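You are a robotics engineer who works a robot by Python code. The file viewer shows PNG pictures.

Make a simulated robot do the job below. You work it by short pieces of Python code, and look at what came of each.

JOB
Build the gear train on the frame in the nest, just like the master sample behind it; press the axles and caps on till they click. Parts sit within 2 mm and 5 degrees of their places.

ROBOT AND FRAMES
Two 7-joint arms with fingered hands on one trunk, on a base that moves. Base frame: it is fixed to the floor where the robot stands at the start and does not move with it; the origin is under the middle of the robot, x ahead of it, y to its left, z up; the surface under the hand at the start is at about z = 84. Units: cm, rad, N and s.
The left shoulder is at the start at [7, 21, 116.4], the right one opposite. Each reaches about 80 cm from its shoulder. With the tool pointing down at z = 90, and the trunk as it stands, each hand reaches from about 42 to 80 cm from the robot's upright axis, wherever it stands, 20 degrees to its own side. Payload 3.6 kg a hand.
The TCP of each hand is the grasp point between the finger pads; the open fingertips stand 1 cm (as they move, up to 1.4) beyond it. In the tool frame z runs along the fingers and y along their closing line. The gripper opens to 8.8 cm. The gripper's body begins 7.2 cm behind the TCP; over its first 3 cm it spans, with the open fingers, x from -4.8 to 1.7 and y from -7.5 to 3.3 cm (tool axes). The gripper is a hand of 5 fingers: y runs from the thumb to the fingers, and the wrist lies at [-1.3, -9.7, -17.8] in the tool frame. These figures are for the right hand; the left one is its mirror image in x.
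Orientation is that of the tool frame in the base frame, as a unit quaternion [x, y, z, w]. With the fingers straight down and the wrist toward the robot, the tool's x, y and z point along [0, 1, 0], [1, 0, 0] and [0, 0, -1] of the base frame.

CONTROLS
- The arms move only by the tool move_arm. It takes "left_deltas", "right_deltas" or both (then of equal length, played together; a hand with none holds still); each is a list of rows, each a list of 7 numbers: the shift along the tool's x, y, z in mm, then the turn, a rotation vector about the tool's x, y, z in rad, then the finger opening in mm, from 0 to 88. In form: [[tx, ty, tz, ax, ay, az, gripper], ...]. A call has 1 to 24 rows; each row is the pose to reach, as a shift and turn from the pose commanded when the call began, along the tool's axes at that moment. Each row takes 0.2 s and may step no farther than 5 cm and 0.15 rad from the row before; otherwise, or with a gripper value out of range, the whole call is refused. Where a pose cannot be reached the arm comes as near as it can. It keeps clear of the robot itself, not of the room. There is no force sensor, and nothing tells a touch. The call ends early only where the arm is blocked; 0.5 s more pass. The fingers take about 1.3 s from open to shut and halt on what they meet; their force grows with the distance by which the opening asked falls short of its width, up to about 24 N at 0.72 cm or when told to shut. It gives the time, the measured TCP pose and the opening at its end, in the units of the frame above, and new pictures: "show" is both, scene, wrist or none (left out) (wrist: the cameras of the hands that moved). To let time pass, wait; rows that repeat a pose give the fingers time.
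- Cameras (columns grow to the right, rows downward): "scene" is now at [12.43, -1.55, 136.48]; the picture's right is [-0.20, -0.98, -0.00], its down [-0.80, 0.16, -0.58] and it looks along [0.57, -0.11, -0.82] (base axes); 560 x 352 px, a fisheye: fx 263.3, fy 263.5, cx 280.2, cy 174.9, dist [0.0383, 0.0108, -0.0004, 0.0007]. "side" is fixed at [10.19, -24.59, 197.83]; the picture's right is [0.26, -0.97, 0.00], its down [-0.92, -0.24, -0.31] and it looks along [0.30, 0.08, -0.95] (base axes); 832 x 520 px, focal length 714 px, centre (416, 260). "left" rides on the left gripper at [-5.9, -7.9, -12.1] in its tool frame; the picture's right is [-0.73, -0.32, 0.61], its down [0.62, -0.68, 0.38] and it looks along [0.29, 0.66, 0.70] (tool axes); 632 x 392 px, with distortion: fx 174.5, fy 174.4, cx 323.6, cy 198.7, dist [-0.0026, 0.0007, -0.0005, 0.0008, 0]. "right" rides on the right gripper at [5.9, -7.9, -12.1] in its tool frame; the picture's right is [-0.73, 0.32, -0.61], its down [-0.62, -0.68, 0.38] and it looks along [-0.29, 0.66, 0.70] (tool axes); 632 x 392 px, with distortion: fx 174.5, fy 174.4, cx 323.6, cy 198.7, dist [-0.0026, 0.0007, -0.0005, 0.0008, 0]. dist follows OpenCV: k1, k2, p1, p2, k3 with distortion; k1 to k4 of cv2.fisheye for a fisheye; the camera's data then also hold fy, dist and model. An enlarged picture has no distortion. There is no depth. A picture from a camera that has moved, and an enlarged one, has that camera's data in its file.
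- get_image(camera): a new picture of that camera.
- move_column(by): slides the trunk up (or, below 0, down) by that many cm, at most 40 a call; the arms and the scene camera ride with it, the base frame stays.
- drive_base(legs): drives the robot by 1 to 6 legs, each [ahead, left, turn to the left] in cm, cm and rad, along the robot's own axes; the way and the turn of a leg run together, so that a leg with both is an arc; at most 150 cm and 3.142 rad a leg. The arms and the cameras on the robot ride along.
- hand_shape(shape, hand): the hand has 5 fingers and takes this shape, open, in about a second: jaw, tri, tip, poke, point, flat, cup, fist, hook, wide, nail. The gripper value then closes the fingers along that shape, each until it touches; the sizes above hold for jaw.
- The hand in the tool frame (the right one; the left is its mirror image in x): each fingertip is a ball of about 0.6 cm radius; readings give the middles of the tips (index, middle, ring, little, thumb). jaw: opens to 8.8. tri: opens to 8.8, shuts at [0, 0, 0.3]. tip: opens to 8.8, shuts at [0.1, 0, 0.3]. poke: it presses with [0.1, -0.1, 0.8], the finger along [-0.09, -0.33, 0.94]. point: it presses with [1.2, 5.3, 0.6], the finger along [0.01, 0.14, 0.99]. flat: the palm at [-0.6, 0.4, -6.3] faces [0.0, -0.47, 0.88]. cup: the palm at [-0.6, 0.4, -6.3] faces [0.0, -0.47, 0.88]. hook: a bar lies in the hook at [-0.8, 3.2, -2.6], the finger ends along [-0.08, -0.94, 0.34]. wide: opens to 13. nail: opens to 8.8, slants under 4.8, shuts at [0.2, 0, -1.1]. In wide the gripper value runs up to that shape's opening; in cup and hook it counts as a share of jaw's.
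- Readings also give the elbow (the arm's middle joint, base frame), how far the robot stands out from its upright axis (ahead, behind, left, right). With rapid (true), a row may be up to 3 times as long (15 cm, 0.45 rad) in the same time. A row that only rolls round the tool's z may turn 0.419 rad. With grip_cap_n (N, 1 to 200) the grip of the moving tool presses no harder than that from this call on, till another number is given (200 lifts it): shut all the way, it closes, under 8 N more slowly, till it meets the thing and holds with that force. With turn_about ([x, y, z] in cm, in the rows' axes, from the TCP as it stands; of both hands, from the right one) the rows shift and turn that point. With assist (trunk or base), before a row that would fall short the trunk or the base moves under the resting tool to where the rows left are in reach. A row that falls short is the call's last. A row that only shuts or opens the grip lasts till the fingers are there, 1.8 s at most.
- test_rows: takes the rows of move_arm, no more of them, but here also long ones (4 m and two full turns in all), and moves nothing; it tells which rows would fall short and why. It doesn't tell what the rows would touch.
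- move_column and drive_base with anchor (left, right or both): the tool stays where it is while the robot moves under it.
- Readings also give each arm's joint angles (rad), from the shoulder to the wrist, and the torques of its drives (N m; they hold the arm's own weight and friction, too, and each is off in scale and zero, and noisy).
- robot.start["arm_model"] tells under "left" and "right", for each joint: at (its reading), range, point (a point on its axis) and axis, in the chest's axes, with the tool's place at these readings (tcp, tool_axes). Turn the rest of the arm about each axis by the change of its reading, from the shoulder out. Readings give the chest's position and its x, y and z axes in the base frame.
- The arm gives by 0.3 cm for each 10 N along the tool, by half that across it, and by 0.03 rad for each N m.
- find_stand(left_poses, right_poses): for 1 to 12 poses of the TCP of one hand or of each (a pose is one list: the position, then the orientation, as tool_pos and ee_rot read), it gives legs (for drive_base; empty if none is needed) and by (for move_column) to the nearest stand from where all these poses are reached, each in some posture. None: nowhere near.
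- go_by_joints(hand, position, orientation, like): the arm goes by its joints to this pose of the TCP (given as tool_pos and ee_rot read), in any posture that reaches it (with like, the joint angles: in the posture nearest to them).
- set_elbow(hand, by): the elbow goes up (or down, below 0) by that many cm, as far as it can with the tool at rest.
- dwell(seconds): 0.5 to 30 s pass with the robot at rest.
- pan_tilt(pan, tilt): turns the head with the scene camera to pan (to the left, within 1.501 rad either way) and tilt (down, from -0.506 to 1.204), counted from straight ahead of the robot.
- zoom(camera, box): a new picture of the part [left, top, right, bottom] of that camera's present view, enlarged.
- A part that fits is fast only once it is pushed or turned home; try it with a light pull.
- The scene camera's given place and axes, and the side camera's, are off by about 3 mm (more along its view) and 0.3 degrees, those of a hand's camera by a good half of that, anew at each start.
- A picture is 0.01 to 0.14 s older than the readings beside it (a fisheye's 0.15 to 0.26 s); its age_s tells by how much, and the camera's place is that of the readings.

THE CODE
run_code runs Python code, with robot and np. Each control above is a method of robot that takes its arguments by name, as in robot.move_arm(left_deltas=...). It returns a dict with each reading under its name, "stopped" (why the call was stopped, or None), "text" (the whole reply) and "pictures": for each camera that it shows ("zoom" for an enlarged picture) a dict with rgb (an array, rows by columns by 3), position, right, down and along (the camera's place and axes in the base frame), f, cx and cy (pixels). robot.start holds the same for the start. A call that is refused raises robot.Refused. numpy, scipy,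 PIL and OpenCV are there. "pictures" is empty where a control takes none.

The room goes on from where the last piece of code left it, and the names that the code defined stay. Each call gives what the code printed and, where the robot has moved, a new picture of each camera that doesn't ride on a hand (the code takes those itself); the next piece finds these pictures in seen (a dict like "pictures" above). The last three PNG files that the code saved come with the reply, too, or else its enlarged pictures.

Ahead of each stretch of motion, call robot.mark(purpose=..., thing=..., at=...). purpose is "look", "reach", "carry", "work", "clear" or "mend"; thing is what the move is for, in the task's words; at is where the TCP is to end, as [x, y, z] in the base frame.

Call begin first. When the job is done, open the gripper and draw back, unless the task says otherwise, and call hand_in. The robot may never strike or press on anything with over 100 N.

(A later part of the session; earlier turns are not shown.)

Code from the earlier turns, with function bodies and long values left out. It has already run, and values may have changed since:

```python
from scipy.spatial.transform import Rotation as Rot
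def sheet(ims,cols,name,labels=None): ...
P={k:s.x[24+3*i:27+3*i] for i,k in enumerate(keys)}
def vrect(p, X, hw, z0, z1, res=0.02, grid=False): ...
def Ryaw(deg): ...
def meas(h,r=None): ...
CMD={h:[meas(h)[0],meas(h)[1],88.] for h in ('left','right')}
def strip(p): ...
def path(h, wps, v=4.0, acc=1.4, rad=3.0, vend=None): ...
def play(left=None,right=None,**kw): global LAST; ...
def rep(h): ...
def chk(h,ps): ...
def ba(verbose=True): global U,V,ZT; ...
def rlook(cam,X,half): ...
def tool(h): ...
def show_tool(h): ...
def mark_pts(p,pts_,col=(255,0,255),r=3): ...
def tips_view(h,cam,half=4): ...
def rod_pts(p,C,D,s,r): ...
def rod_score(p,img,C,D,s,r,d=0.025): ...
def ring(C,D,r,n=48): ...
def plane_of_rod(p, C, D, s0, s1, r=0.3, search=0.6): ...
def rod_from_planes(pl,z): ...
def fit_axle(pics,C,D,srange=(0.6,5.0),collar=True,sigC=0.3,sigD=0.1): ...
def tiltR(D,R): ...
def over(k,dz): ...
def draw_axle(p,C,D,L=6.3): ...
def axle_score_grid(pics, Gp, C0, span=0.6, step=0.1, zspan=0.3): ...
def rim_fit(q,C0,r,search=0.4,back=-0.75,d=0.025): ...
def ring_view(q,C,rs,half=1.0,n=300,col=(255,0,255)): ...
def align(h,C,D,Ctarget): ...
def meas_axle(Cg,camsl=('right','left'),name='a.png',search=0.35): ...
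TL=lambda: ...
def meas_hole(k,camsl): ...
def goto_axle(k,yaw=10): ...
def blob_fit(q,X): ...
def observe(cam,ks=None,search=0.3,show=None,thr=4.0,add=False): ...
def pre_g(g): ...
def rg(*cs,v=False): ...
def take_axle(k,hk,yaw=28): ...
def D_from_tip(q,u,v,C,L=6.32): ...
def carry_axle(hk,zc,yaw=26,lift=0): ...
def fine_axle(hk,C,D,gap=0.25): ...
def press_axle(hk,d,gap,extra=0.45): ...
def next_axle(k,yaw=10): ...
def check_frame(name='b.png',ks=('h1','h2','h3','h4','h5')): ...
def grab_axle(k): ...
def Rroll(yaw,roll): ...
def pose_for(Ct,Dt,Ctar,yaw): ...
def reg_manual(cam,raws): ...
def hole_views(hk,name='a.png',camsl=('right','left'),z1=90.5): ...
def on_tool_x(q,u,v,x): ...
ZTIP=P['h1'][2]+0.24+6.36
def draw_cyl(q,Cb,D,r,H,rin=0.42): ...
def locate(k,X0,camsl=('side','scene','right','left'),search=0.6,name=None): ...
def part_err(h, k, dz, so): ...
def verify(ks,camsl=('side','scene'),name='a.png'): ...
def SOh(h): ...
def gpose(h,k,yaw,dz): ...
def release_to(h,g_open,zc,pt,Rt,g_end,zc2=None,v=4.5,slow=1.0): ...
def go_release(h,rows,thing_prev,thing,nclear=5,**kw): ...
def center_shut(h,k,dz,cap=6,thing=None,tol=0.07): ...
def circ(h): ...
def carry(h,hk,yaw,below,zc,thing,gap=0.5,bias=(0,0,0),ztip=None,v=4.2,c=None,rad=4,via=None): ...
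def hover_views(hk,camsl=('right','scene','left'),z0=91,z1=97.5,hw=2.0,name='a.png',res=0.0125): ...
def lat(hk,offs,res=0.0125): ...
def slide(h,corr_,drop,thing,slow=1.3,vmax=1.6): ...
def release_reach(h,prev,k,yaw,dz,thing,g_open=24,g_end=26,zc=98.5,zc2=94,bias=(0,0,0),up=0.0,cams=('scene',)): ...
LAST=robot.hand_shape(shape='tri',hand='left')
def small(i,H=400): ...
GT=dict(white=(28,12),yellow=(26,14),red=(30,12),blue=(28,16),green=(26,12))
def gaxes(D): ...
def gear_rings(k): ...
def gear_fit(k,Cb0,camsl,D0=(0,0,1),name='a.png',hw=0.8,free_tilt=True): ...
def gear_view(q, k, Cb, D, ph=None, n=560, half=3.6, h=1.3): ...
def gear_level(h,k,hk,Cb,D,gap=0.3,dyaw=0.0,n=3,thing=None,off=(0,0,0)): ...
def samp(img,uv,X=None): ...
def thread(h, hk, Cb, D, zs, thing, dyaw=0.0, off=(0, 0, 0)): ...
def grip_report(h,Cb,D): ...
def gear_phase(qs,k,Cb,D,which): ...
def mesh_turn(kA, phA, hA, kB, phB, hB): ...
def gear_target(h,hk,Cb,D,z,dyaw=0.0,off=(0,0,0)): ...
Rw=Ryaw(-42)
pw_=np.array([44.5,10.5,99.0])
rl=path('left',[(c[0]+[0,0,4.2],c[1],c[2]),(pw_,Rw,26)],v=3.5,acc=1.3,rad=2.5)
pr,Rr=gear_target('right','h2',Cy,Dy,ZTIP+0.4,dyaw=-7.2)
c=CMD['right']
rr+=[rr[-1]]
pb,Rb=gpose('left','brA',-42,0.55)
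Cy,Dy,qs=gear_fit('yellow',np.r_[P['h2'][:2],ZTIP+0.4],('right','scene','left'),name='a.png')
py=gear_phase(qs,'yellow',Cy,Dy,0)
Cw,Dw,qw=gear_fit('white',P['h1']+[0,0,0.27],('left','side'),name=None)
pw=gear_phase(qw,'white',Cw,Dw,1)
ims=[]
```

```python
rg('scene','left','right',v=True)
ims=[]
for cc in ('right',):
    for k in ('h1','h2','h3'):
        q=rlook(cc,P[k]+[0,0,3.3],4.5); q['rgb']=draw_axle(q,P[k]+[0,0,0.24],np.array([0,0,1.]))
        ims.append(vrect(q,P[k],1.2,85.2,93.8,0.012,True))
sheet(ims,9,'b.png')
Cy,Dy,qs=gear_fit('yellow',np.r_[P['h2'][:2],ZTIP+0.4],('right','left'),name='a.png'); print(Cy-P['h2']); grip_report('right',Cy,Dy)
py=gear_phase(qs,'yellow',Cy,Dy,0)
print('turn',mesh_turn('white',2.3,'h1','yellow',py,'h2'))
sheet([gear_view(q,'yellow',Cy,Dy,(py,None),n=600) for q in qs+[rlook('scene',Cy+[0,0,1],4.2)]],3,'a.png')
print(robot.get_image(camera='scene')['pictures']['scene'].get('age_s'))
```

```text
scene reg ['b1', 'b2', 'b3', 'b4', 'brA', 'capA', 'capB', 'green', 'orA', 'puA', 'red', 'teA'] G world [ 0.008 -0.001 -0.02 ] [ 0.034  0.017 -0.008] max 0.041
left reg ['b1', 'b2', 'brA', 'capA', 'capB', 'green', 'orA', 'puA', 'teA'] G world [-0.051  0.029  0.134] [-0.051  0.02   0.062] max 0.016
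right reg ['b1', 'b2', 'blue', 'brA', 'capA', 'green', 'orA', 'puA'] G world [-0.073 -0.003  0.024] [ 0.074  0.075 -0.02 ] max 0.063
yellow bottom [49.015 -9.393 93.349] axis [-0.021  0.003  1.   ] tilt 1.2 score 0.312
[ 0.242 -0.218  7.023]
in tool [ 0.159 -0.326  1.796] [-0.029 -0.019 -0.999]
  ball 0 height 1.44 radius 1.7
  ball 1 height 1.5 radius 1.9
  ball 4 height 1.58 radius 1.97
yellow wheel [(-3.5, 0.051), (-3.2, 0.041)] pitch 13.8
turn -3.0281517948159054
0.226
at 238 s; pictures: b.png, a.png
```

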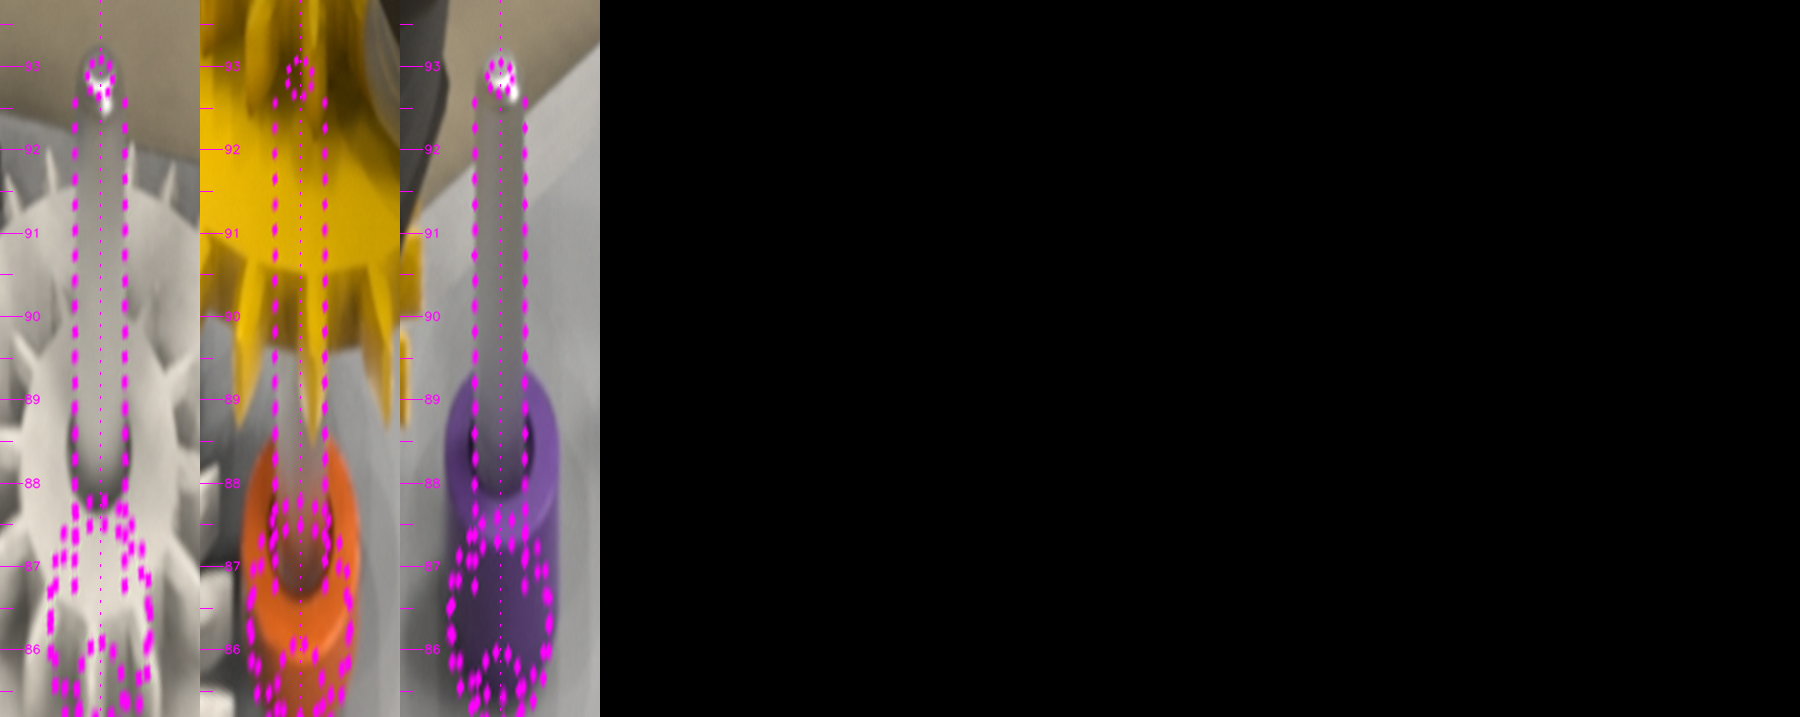

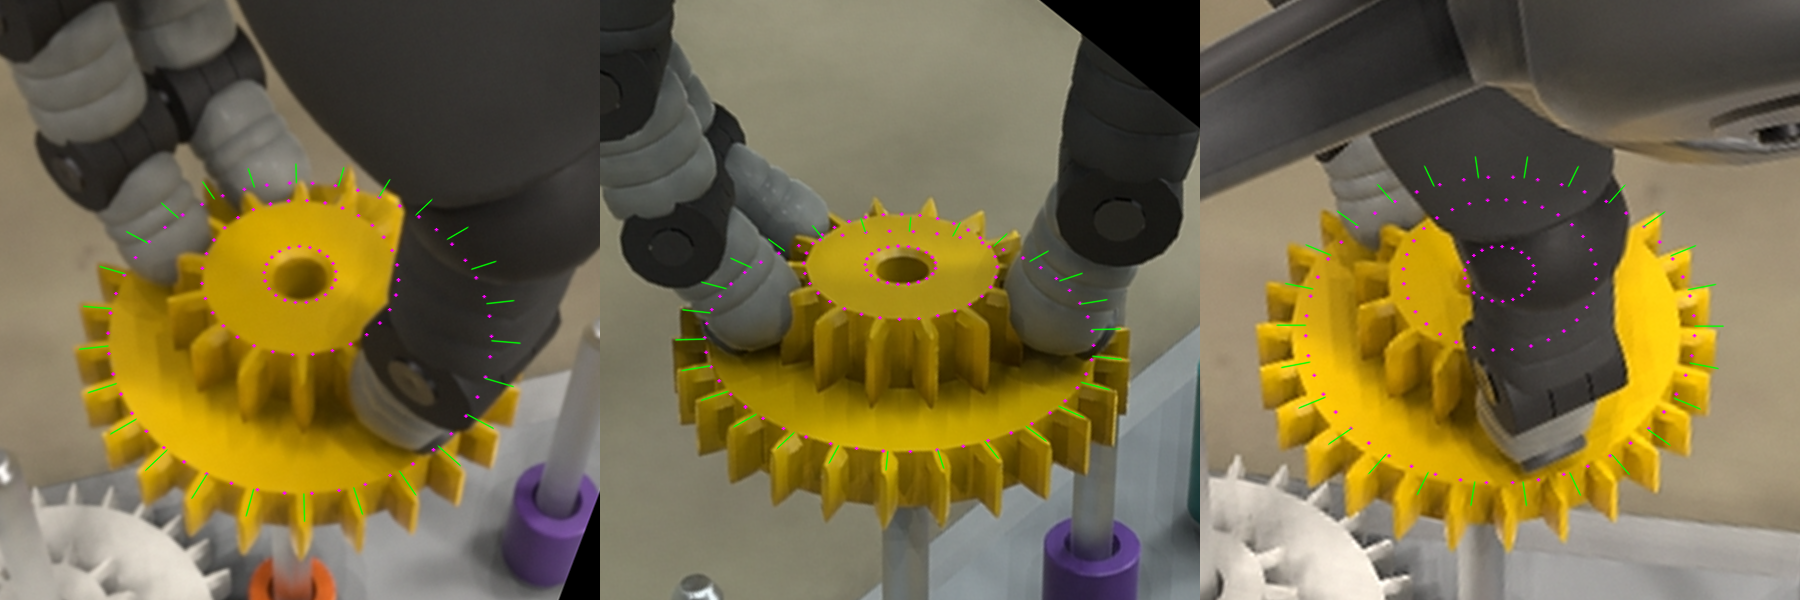

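```python
def rest(t=0.5):
    global LAST
    LAST=robot.dwell(seconds=t)
rest(); rep('right')
rg('scene','left','right',v=True); show_tool('right'); print(LAST['right_fingertips'])
for cs in (('right','left'),('scene','left'),('right','scene','left')):
    Cy,Dy,qs=gear_fit('yellow',np.r_[P['h2'][:2]+[0.15,-0.1],ZTIP+0.45],cs,name=None); print(cs,Cy-P['h2'])
grip_report('right',Cy,Dy)
py=gear_phase(qs,'yellow',Cy,Dy,0)
print('turn',mesh_turn('white',2.3,'h1','yellow',py,'h2'))
sheet([gear_view(q,'yellow',Cy,Dy,(py,None),n=600) for q in qs],3,'a.png')
```

```text
right t 238.3 pos [49.41 -9.25 95.17] err [ 0.045 -0.006  0.07 ] rot err [-0.005 -0.004  0.004] open 2.16 q [ 1.74  0.43 -1.84  2.08  0.94 -1.21  1.45] chest z 115.86
scene reg ['b1', 'b2', 'b3', 'b4', 'brA', 'capA', 'capB', 'green', 'orA', 'puA', 'red', 'teA'] G world [ 0.007 -0.023 -0.018] [ 0.041  0.017 -0.013] max 0.041
left reg ['b1', 'b2', 'brA', 'capA', 'capB', 'green', 'orA', 'puA', 'teA'] G world [-0.051  0.021  0.131] [-0.049  0.016  0.055] max 0.018
right reg ['b1', 'b2', 'blue', 'brA', 'capA', 'green', 'orA', 'puA'] G world [-0.076 -0.002  0.023] [ 0.073  0.074 -0.017] max 0.059
right cam-tool [49.349 -9.339 95.151] minus cmd [-0.015 -0.095  0.052] minus reading [-0.061 -0.089 -0.019] rot [-0.005 -0.002  0.004]
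[[0.74, 1.23, 0.31], [-0.82, 1.3, 0.29], [-2.1, -0.35, -5.33], [-3.07, -0.46, -5.9], [-0.04, -2.32, 0.26]]
yellow bottom [49.008 -9.372 93.358] axis [-0.022  0.002  1.   ] tilt 1.2 score 0.309
('right', 'left') [ 0.235 -0.197  7.031]
yellow bottom [48.996 -9.34  93.367] axis [-0.028 -0.01   1.   ] tilt 1.7 score 0.282
('scene', 'left') [ 0.223 -0.165  7.041]
yellow bottom [48.993 -9.35  93.367] axis [-0.02  -0.004  1.   ] tilt 1.1 score 0.419
('right', 'scene', 'left') [ 0.221 -0.175  7.04 ]
in tool [ 0.188 -0.335  1.779] [-0.037 -0.021 -0.999]
  ball 0 height 1.41 radius 1.71
  ball 1 height 1.49 radius 1.92
  ball 4 height 1.57 radius 1.96
yellow wheel [(-3.4, 0.047), (5.7, 0.011), (-3.1, 0.037)] pitch 13.8
turn -2.8874164267065754
at 238 s; pictures: scene, side, a.png
```

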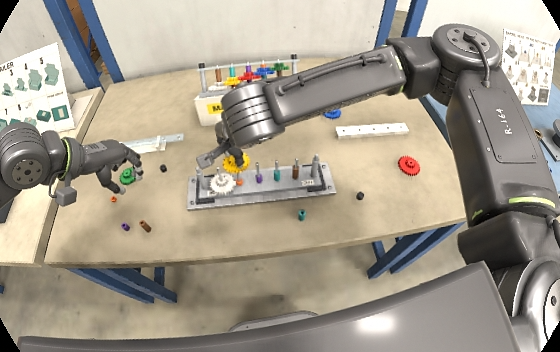

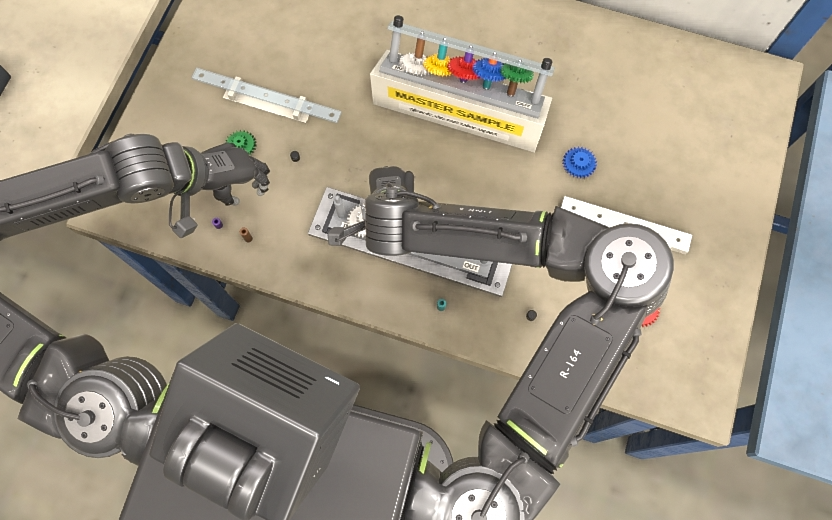

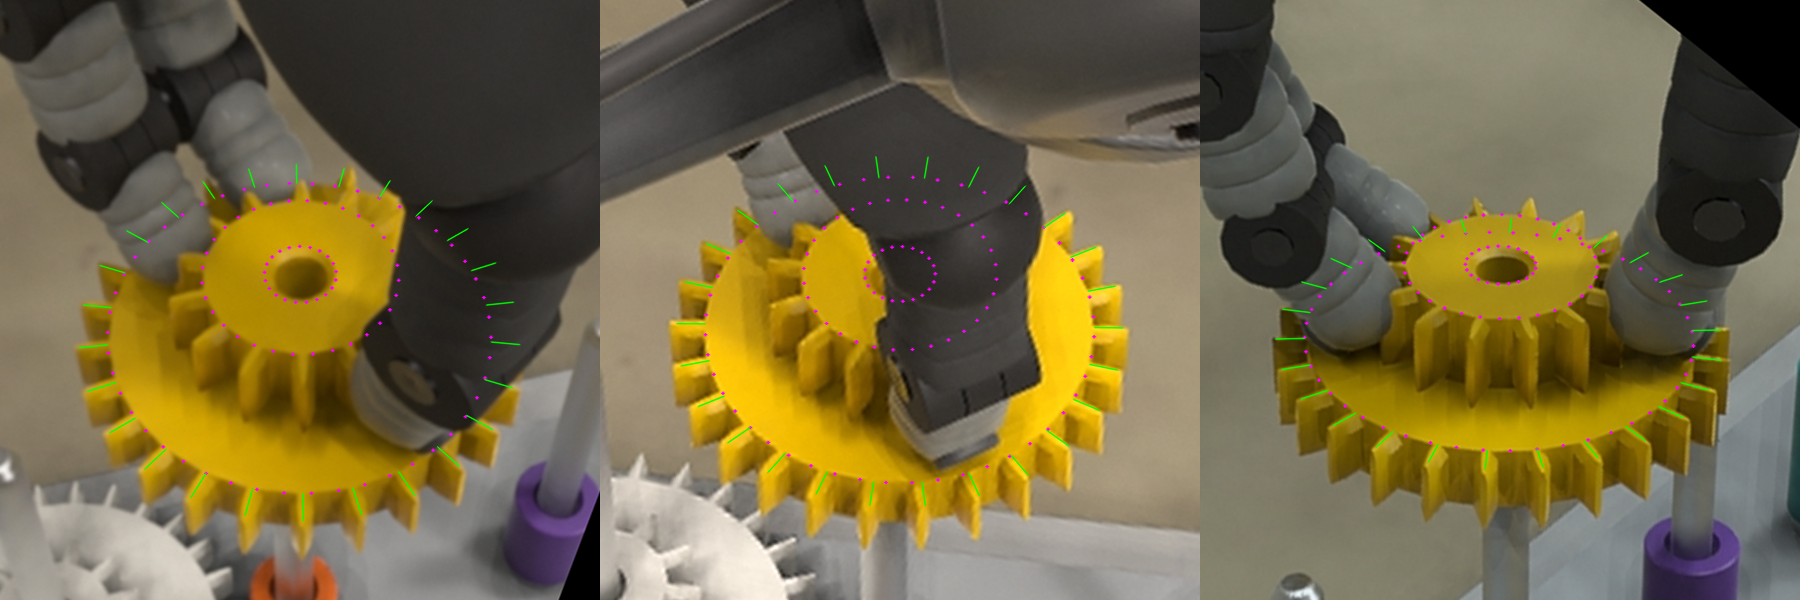

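```python
thread('right','h2',Cy,Dy,[93.25,93.05,92.8,92.5,92.2],'yellow gear onto axle 2',dyaw=-2.9)
rest(); rg('scene','left','right')
Cy,Dy,qs=gear_fit('yellow',np.r_[P['h2'][:2],92.25],('right','scene','left'),name=None); print(Cy-P['h2']); grip_report('right',Cy,Dy)
py=gear_phase(qs,'yellow',Cy,Dy,0); print('turn',mesh_turn('white',2.3,'h1','yellow',py,'h2'))
sheet([gear_view(q,'yellow',Cy,Dy,(py,None),n=600) for q in qs],3,'a.png')
```

```text
right t 239.6 pos [49.1  -9.04 93.96] err [-0.079  0.041  0.035] rot err [-0.004 -0.    -0.   ] open 2.16 q [ 1.79  0.38 -1.92  2.06  0.96 -1.19  1.54] chest z 115.74
right cam-tool [49.129 -9.12  93.92 ] minus cmd [-0.051 -0.038 -0.006] minus reading [ 0.029 -0.08  -0.04 ] rot [-0.006 -0.001  0.002]
[[0.74, 1.23, 0.31], [-0.82, 1.3, 0.29], [-2.1, -0.35, -5.33], [-3.07, -0.46, -5.9], [0.0, -2.27, 0.16]]
yellow bottom [48.681 -9.14  92.194] axis [0.011 0.017 1.   ] tilt 1.2 score 0.412
[-0.091  0.035  5.868]
in tool [ 0.18  -0.391  1.712] [-0.025 -0.005 -1.   ]
  ball 0 height 1.38 radius 1.73
  ball 1 height 1.44 radius 1.95
  ball 4 height 1.57 radius 1.88
yellow wheel [(-6.8, 0.06), (-1.9, 0.009), (6.7, 0.052)] pitch 13.8
turn 0.4447540632768356
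at 240 s; pictures: scene, side, a.png
```

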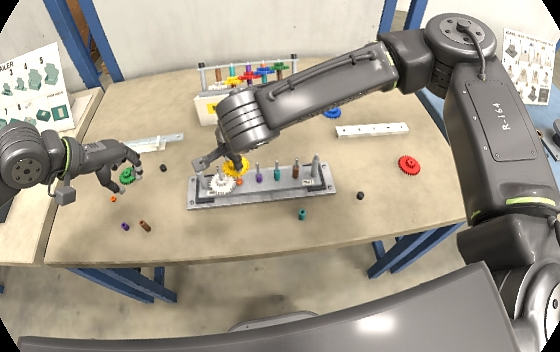

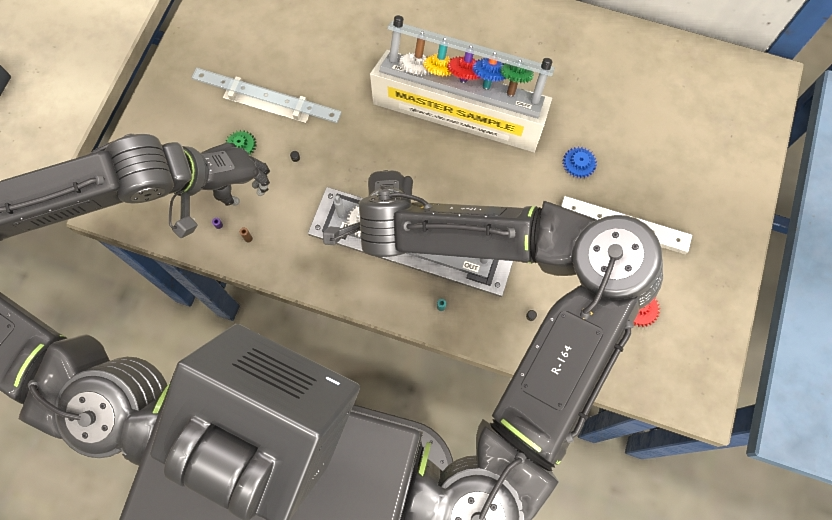

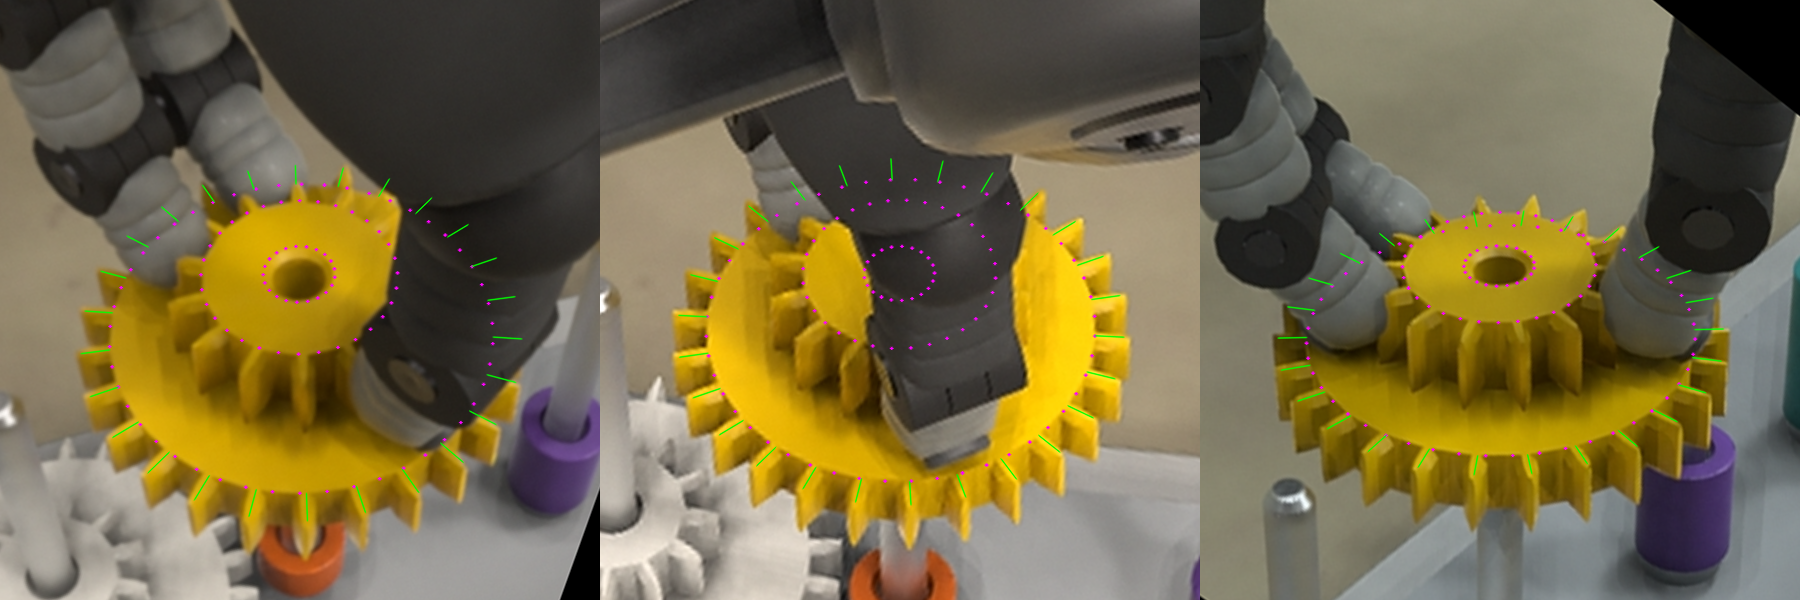

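```python
def slide_gear(h,hk,Cb,D,zend,thing,dyaw=0.0,frac=0.6):
    p,R=tool(h); D2=D*frac+np.array([0,0,1.])*(1-frac); D2/=np.linalg.norm(D2)
    Rc=Rot.from_euler('z',dyaw,degrees=True).as_matrix()@tiltR(D2,np.eye(3)).T
    xy=Cb[:2]+(P[hk][:2]-Cb[:2])*frac; c0=list(CMD[h]); e0=meas(h)[0][2]-c0[0][2]
    pose=lambda z:(c0[0]+(np.r_[xy,z]+Rc@(p-Cb)-p),Rc@c0[1],c0[2])
    z0=Cb[2]; tot=z0-zend
    segs=[np.linspace(z0,zend,max(2,int(np.ceil(tot/0.5)))+1)[1:]] if tot<2.45 else [np.linspace(z0,z0-tot/2,5)[1:],np.linspace(z0-tot/2,zend,6)[1:]]
    robot.mark(purpose='carry',thing=thing,at=pose(zend)[0].tolist())
    for sg in segs:
        play(**{h:[pose(z) for z in sg]})
        e=meas(h)[0][2]-CMD[h][0][2]-e0
        if e>0.25: print('BLOCKED',e); break
    rest(); rep(h); rg('scene','left','right'); show_tool(h); print(LAST[h+'_fingertips'])
slide_gear('right','h2',Cy,Dy,87.65,'yellow gear down axle 2 into mesh',dyaw=0.3)
Cy,Dy,qs=gear_fit('yellow',np.r_[P['h2'][:2],87.65],('right','scene','left'),name=None); print(Cy-P['h2']); grip_report('right',Cy,Dy)
sheet([gear_view(q,'yellow',Cy,Dy,None,n=600,half=4.2) for q in qs],3,'a.png')
```

```text
right t 241.5 pos [49.17 -9.15 91.92] err [-0.053 -0.032  0.264] rot err [ 0.002  0.002 -0.007] open 2.16 q [ 1.74  0.39 -1.94  2.06  0.88 -1.17  1.58] chest z 115.74
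right t 243.3 pos [49.2  -9.03 89.33] err [-0.023  0.088 -0.054] rot err [ 0.001  0.    -0.001] open 2.16 q [ 1.7   0.37 -1.98  2.04  0.83 -1.15  1.61] chest z 115.45
right t 243.9 pos [49.18 -9.03 89.36] err [-0.043  0.088 -0.024] rot err [-0.001  0.001 -0.004] open 2.09 q [ 1.7   0.37 -1.98  2.04  0.83 -1.15  1.61] chest z 115.45
right cam-tool [49.155 -9.221 89.389] minus cmd [-0.068 -0.103  0.005] minus reading [-0.025 -0.191  0.029] rot [-0.001  0.002 -0.002]
[[0.62, 1.24, 0.34], [-0.82, 1.3, 0.29], [-2.1, -0.35, -5.33], [-3.07, -0.46, -5.9], [0.03, -2.23, 0.26]]
yellow bottom [48.727 -9.19  87.573] axis [ 0.025 -0.026  0.999] tilt 2.1 score 0.433
[-0.046 -0.016  1.247]
in tool [ 0.205 -0.375  1.816] [-0.057  0.003 -0.998]
  ball 0 height 1.46 radius 1.69
  ball 1 height 1.59 radius 1.91
  ball 4 height 1.56 radius 1.86
at 244 s; pictures: scene, side, a.png
```

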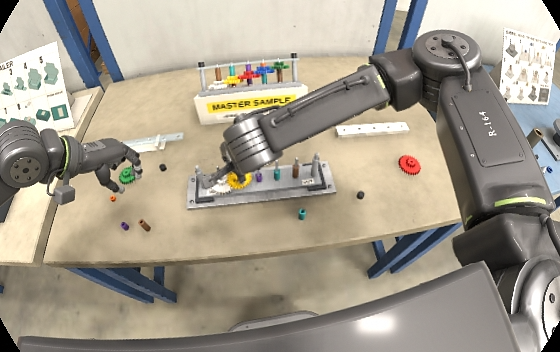

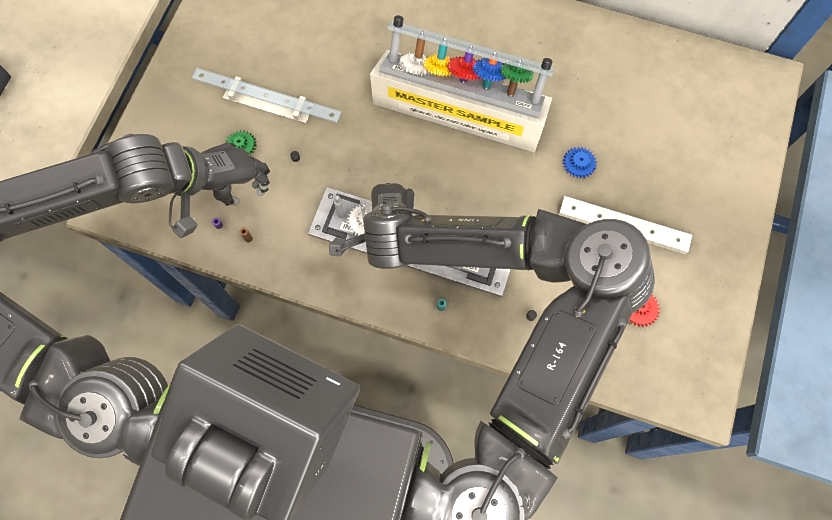

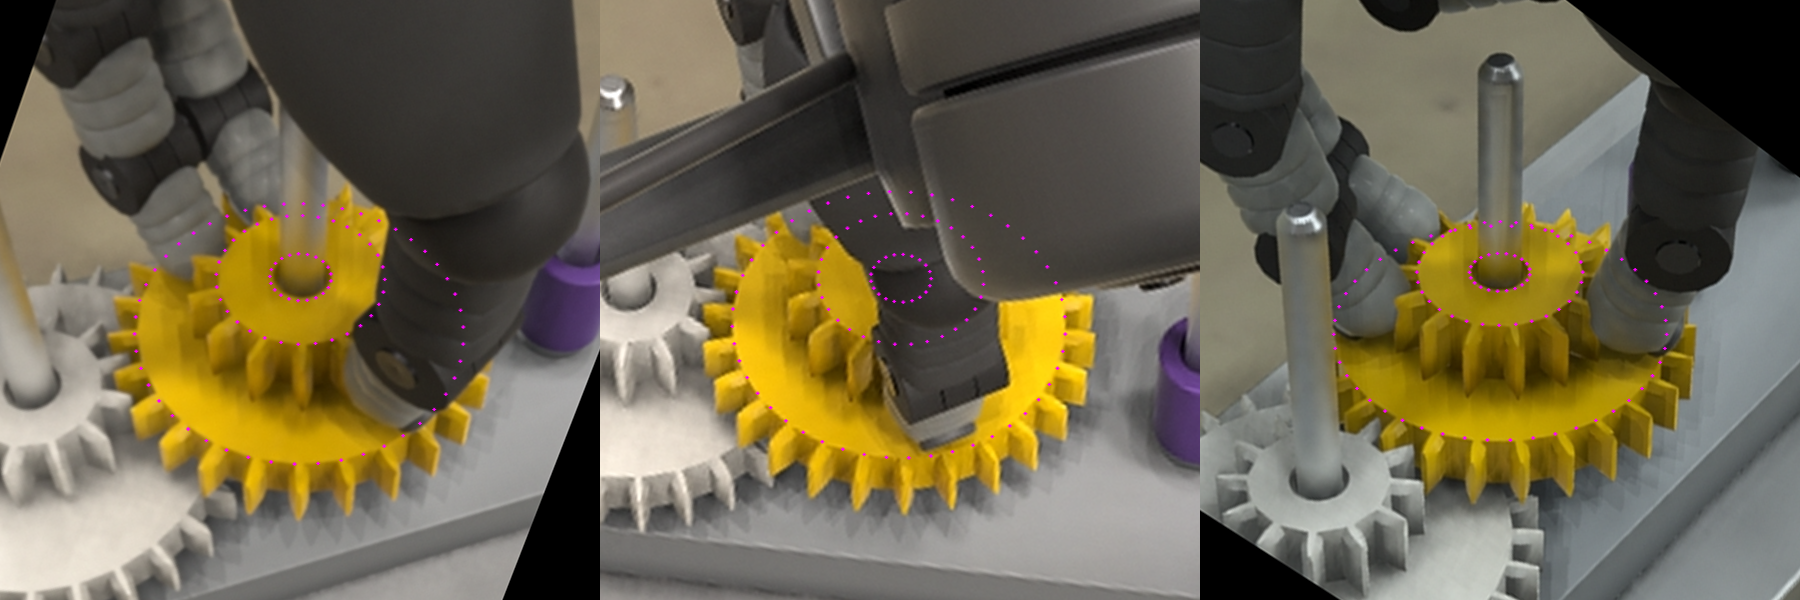

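```python
rg('side'); verify(['red','blue'],('side','scene'),'c.png')
ims=release_reach('right','yellow gear on axle 2','red',20,0.42,'red gear',g_open=44,g_end=42,zc=98.3,zc2=96.5,bias=np.array([0.05,0.07,0]))
print(LAST['right_fingertips'])
sheet(ims,2,'a.png')
rg('side')
Cy,Dy,qy=gear_fit('yellow',np.r_[P['h2'][:2],87.5],('scene','left','side'),name=None); print(Cy-P['h2'])
phy=[gear_phase(qy,'yellow',Cy,Dy,i) for i in (0,1)]
sheet([gear_view(q,'yellow',Cy,Dy,phy,n=600,half=4.2) for q in qy],3,'b.png')
```

```text
red side [0.   0.01 0.  ] 5.3
red scene [-0.   -0.01  0.  ] 5.6
blue side [-0.    0.01  0.  ] 6.1
blue scene [-0.37 -0.32  0.  ] 1.2
right t 245.5 pos [49.19 -9.03 89.36] err [-0.033  0.088 -0.024] rot err [-0.001  0.001  0.   ] open 4.34 q [ 1.7   0.37 -1.98  2.04  0.83 -1.15  1.61] chest z 115.45
right t 250.0 pos [ 46.92 -52.38  85.77] err [-0.033  0.016  0.023] rot err [-0.002  0.004 -0.008] open 4.14 q [ 1.78  1.61 -2.17  1.89  1.48 -0.57 -0.07] chest z 115.65
right cam-tool [ 46.946 -52.481  85.772] minus cmd [-0.008 -0.086  0.025] minus reading [ 0.026 -0.101  0.002] rot [-0.003  0.003 -0.004]
right red own-camera fit [ 0. -0.  0.] 4.5 part in tool [ 0.03  -0.034  0.295]
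[ 0.03  -0.034  0.025]
[[0.8, 2.69, 0.32], [-0.71, 2.58, 0.4], [-2.02, -0.53, -4.67], [-3.12, -0.63, -5.15], [0.04, -2.74, 0.36]]
yellow bottom [48.741 -9.205 87.499] axis [-0.001 -0.     1.   ] tilt 0.1 score 0.737
[-0.032 -0.03   1.173]
yellow wheel [(5.4, 0.142), (5.2, 0.096), (5.3, 0.158)] pitch 13.8
yellow pinion [(4.5, 0.145), (4.8, 0.11), (4.3, 0.162)] pitch 25.7
at 250 s; pictures: scene, side, c.png, a.png, b.png
```

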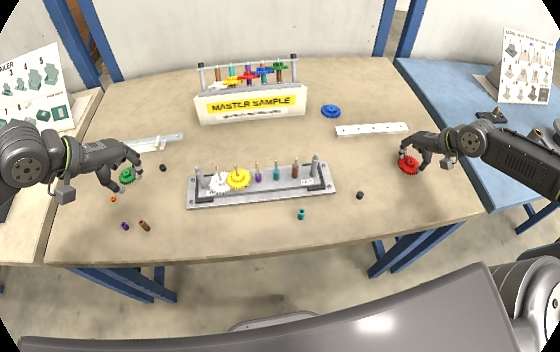

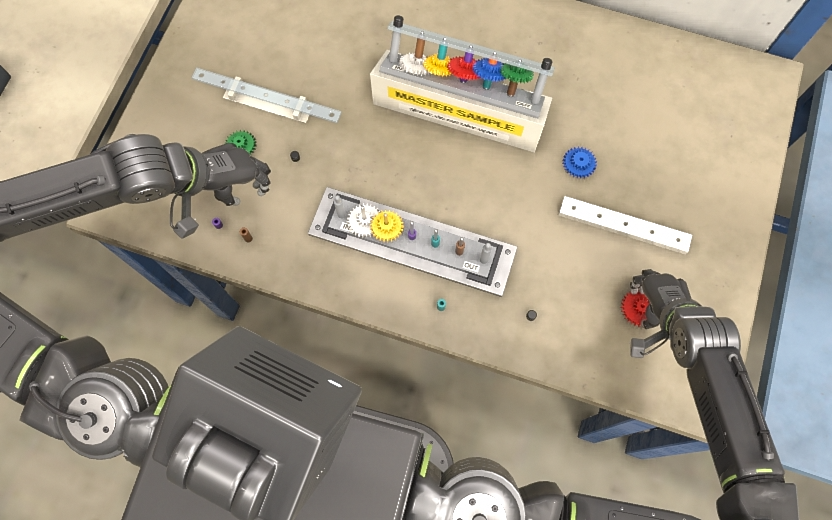

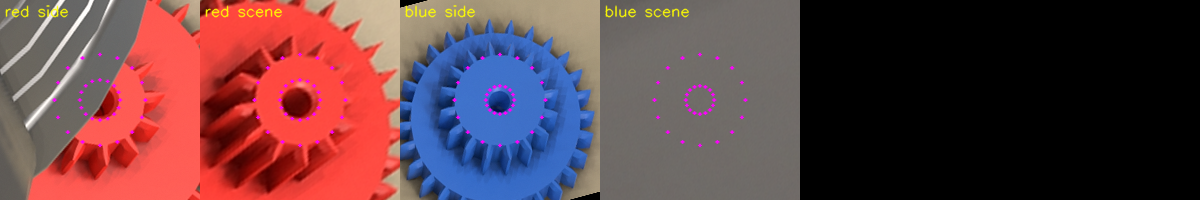

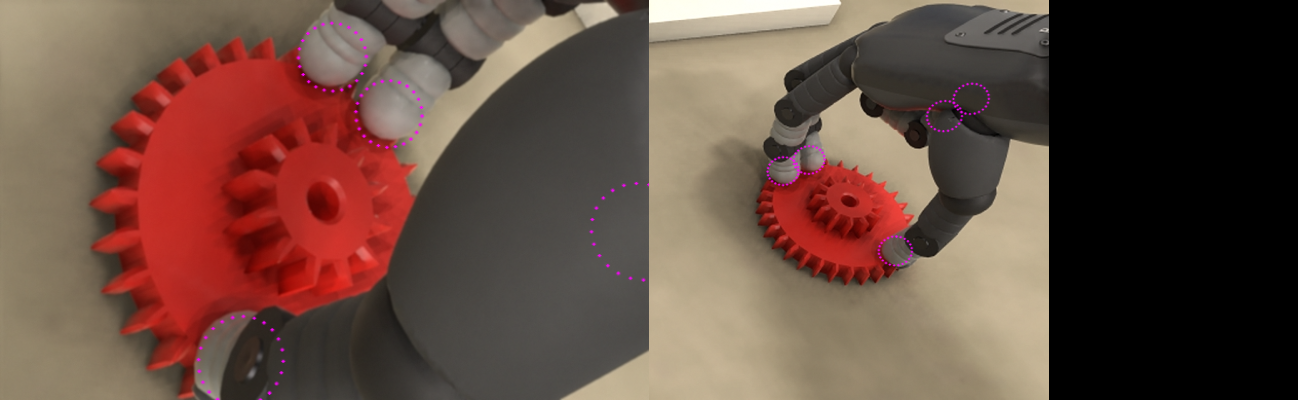

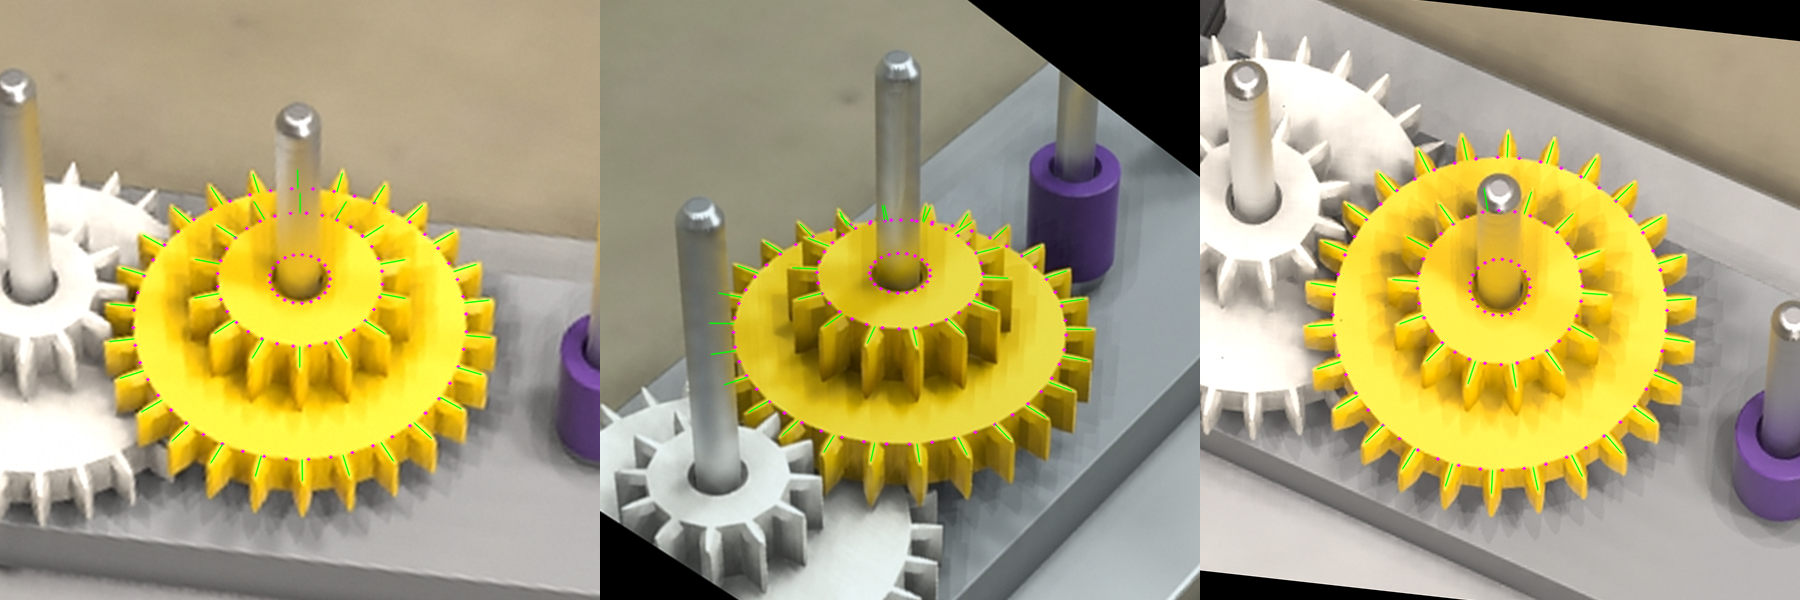

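```python
pt,Rt=center_shut('right','red',0.42,cap=6,thing='red gear',tol=0.12)
rest(); rg('scene','right','side'); print(LAST['right_fingertips'],circ('right'))
pt,Rt=tool('right'); c=circ('right')[0]
C0=pt+Rt@np.r_[c*0.7,0]; C0[2]=ZT
Cr,Dr,qs=gear_fit('red',C0,('right','scene','side'),name=None); grip_report('right',Cr,Dr)
pr_=gear_phase(qs,'red',Cr,Dr,0); print('turn',mesh_turn('yellow',phy[1],'h2','red',pr_,'h3'))
sheet([gear_view(q,'red',Cr,Dr,(pr_,None),n=600,half=3.8) for q in qs],3,'a.png')
```

```text
right red own-camera fit [ 0. -0.  0.] 4.8 part in tool [ 0.03  -0.034  0.295]
right t 251.1 pos [ 46.94 -52.38  85.82] err [-0.013  0.016  0.073] rot err [-0.002  0.004 -0.004] open 1.64 q [ 1.79  1.61 -2.17  1.89  1.48 -0.57 -0.07] chest z 115.65
[[0.82, 1.41, 0.35], [-0.67, 1.81, 0.48], [-2.02, -0.53, -4.67], [-3.12, -0.63, -5.15], [0.0, -1.85, 0.43]]
right cam-tool [ 46.964 -52.457  85.856] minus cmd [ 0.011 -0.061  0.109] minus reading [ 0.024 -0.077  0.036] rot [-0.004  0.005 -0.003]
[[0.76, 1.33, 0.27], [-0.8, 1.61, 0.26], [-2.19, -0.54, -4.89], [-3.06, -0.7, -5.39], [-0.17, -1.74, 0.27]] (array([-0.289, -0.028]), np.float64(1.7160034742048027), np.float64(0.26666666666666666))
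red bottom [ 46.852 -52.424  84.078] axis [ 0.022 -0.02   1.   ] tilt 1.7 score 0.48
in tool [ 0.082 -0.034  1.7  ] [-0.026  0.008 -1.   ]
  ball 0 height 1.42 radius 1.53
  ball 1 height 1.48 radius 1.84
  ball 4 height 1.42 radius 1.73
red wheel [(-5.4, 0.06), (-5.8, 0.062), (-5.6, 0.068)] pitch 12.0
turn 4.223262607580665
at 252 s; pictures: scene, side, a.png
```

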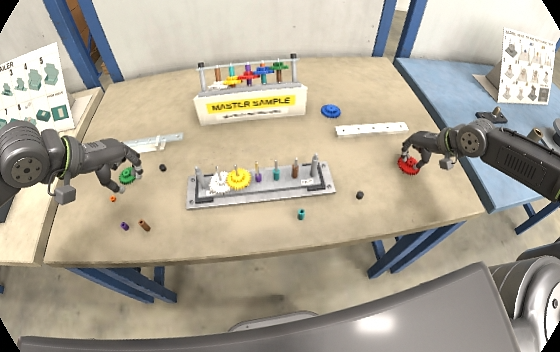

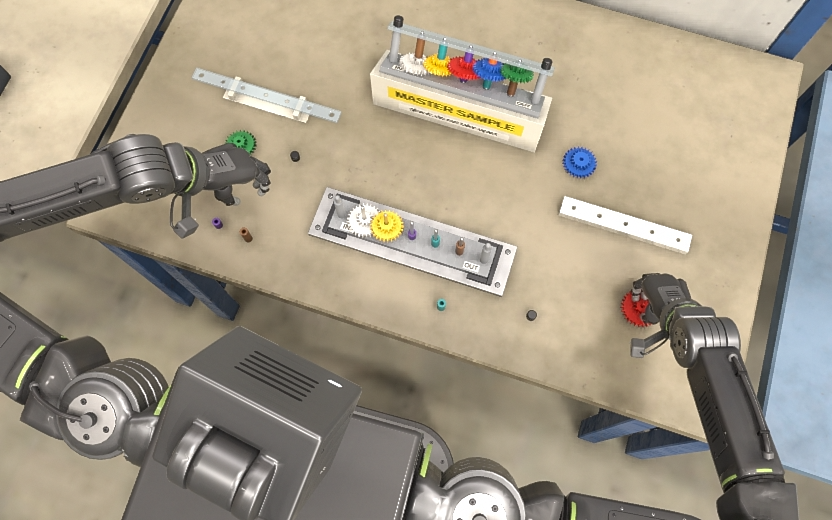

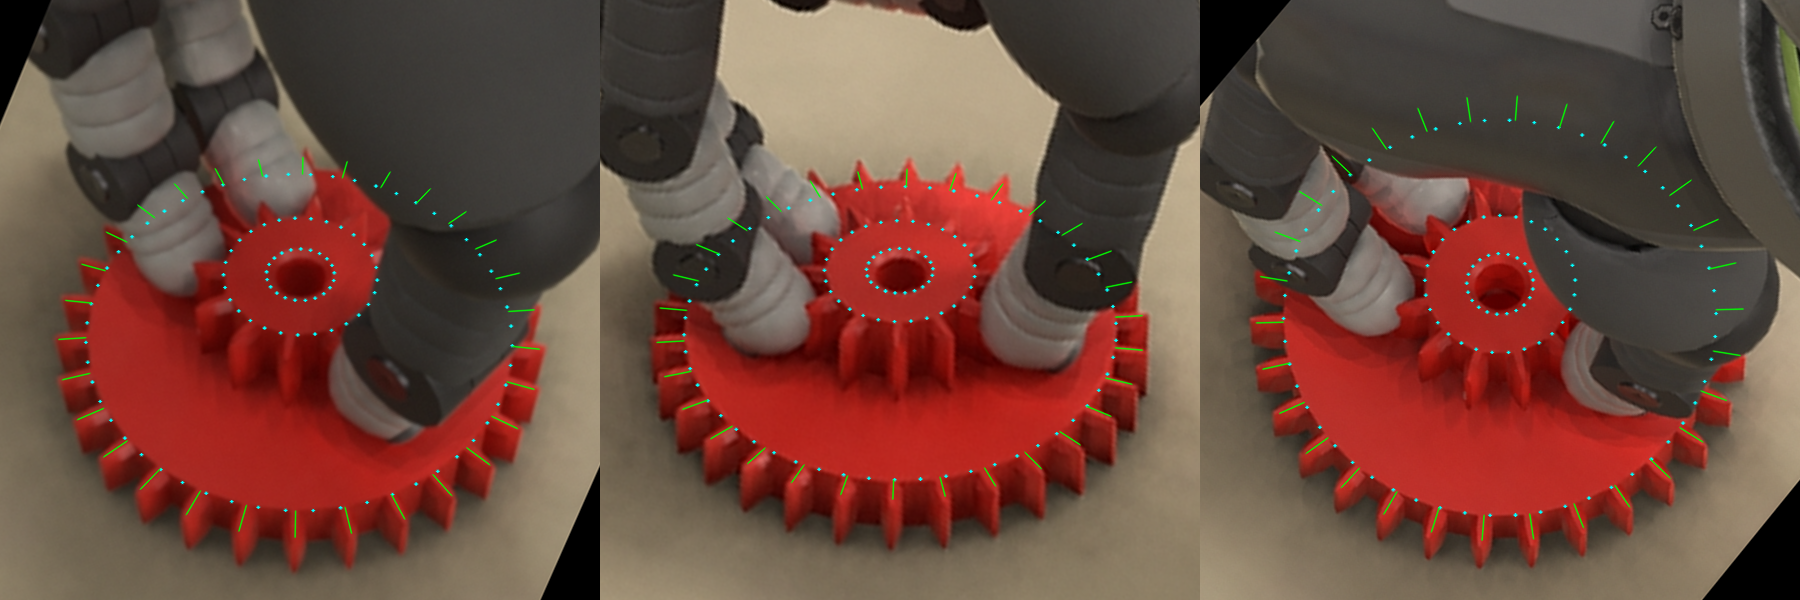

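```python
def carry_gear(h,k,hk,Cb,D,dyaw,kprev,phprev,hprev,zc=97.2,camsl=('right','scene','left'),bias=(0,0,0),v=3.8,via=None):
    pr,Rr=gear_target(h,hk,Cb,D,ZTIP+0.45,dyaw=dyaw); pr=pr+bias; p,R,g=CMD[h]
    rows=path(h,[(np.r_[p[:2],zc],R,0)]+(via or [])+[(np.r_[pr[:2],zc-0.2],Rr,0),(pr,Rr,0)],v=v,acc=1.1,rad=4.0)
    robot.mark(purpose='carry',thing='%s gear to axle %s'%(k,hk[1]),at=pr.tolist())
    if not chk(h,rows): return
    play(**{h:rows}); rest(); rg('scene','left','right'); show_tool(h); print(LAST[h+'_fingertips'])
    return look_gear(h,k,hk,ZTIP+0.45,kprev,phprev,hprev,camsl)
def look_gear(h,k,hk,z,kprev,phprev,hprev,camsl=('right','scene','left')):
    Cb,D,qs=gear_fit(k,np.r_[P[hk][:2],z],camsl,name=None); print('offset',Cb-P[hk]); grip_report(h,Cb,D)
    ph=gear_phase(qs,k,Cb,D,0); tn=mesh_turn(kprev,phprev,hprev,k,ph,hk); print('turn',tn)
    sheet([gear_view(q,k,Cb,D,(ph,None),n=600,half=4.0) for q in qs],3,'a.png')
    return Cb,D,tn
Cr,Dr,tn=carry_gear('right','red','h3',Cr,np.array([0.01,-0.01,1.0]),4.2,'yellow',phy[1],'h2')
```

```text
right t 256.2 pos [ 48.46 -13.53  95.08] err [-0.124 -0.012  0.033] rot err [-0.003  0.002 -0.005] open 1.76 q [ 1.72  0.61 -1.84  2.19  0.91 -1.15  1.35] chest z 116.13
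right cam-tool [ 48.594 -13.661  95.02 ] minus cmd [ 0.01  -0.144 -0.027] minus reading [ 0.134 -0.131 -0.06 ] rot [-0.006  0.003 -0.004]
[[0.69, 1.36, 0.36], [-0.75, 1.45, 0.28], [-2.12, -0.31, -5.36], [-3.06, -0.42, -5.95], [-0.02, -1.63, 0.27]]
red bottom [ 48.594 -13.605  93.28 ] axis [-0.012  0.01   1.   ] tilt 0.9 score 0.405
offset [ 0.096 -0.038  6.953]
in tool [0.08  0.02  1.739] [-0.003 -0.006 -1.   ]
  ball 0 height 1.37 radius 1.48
  ball 1 height 1.45 radius 1.66
  ball 4 height 1.48 radius 1.64
red wheel [(-2.5, 0.031), (2.5, 0.015), (-2.4, 0.036)] pitch 12.0
turn 0.8343129437372667
at 257 s; pictures: scene, side, a.png
```

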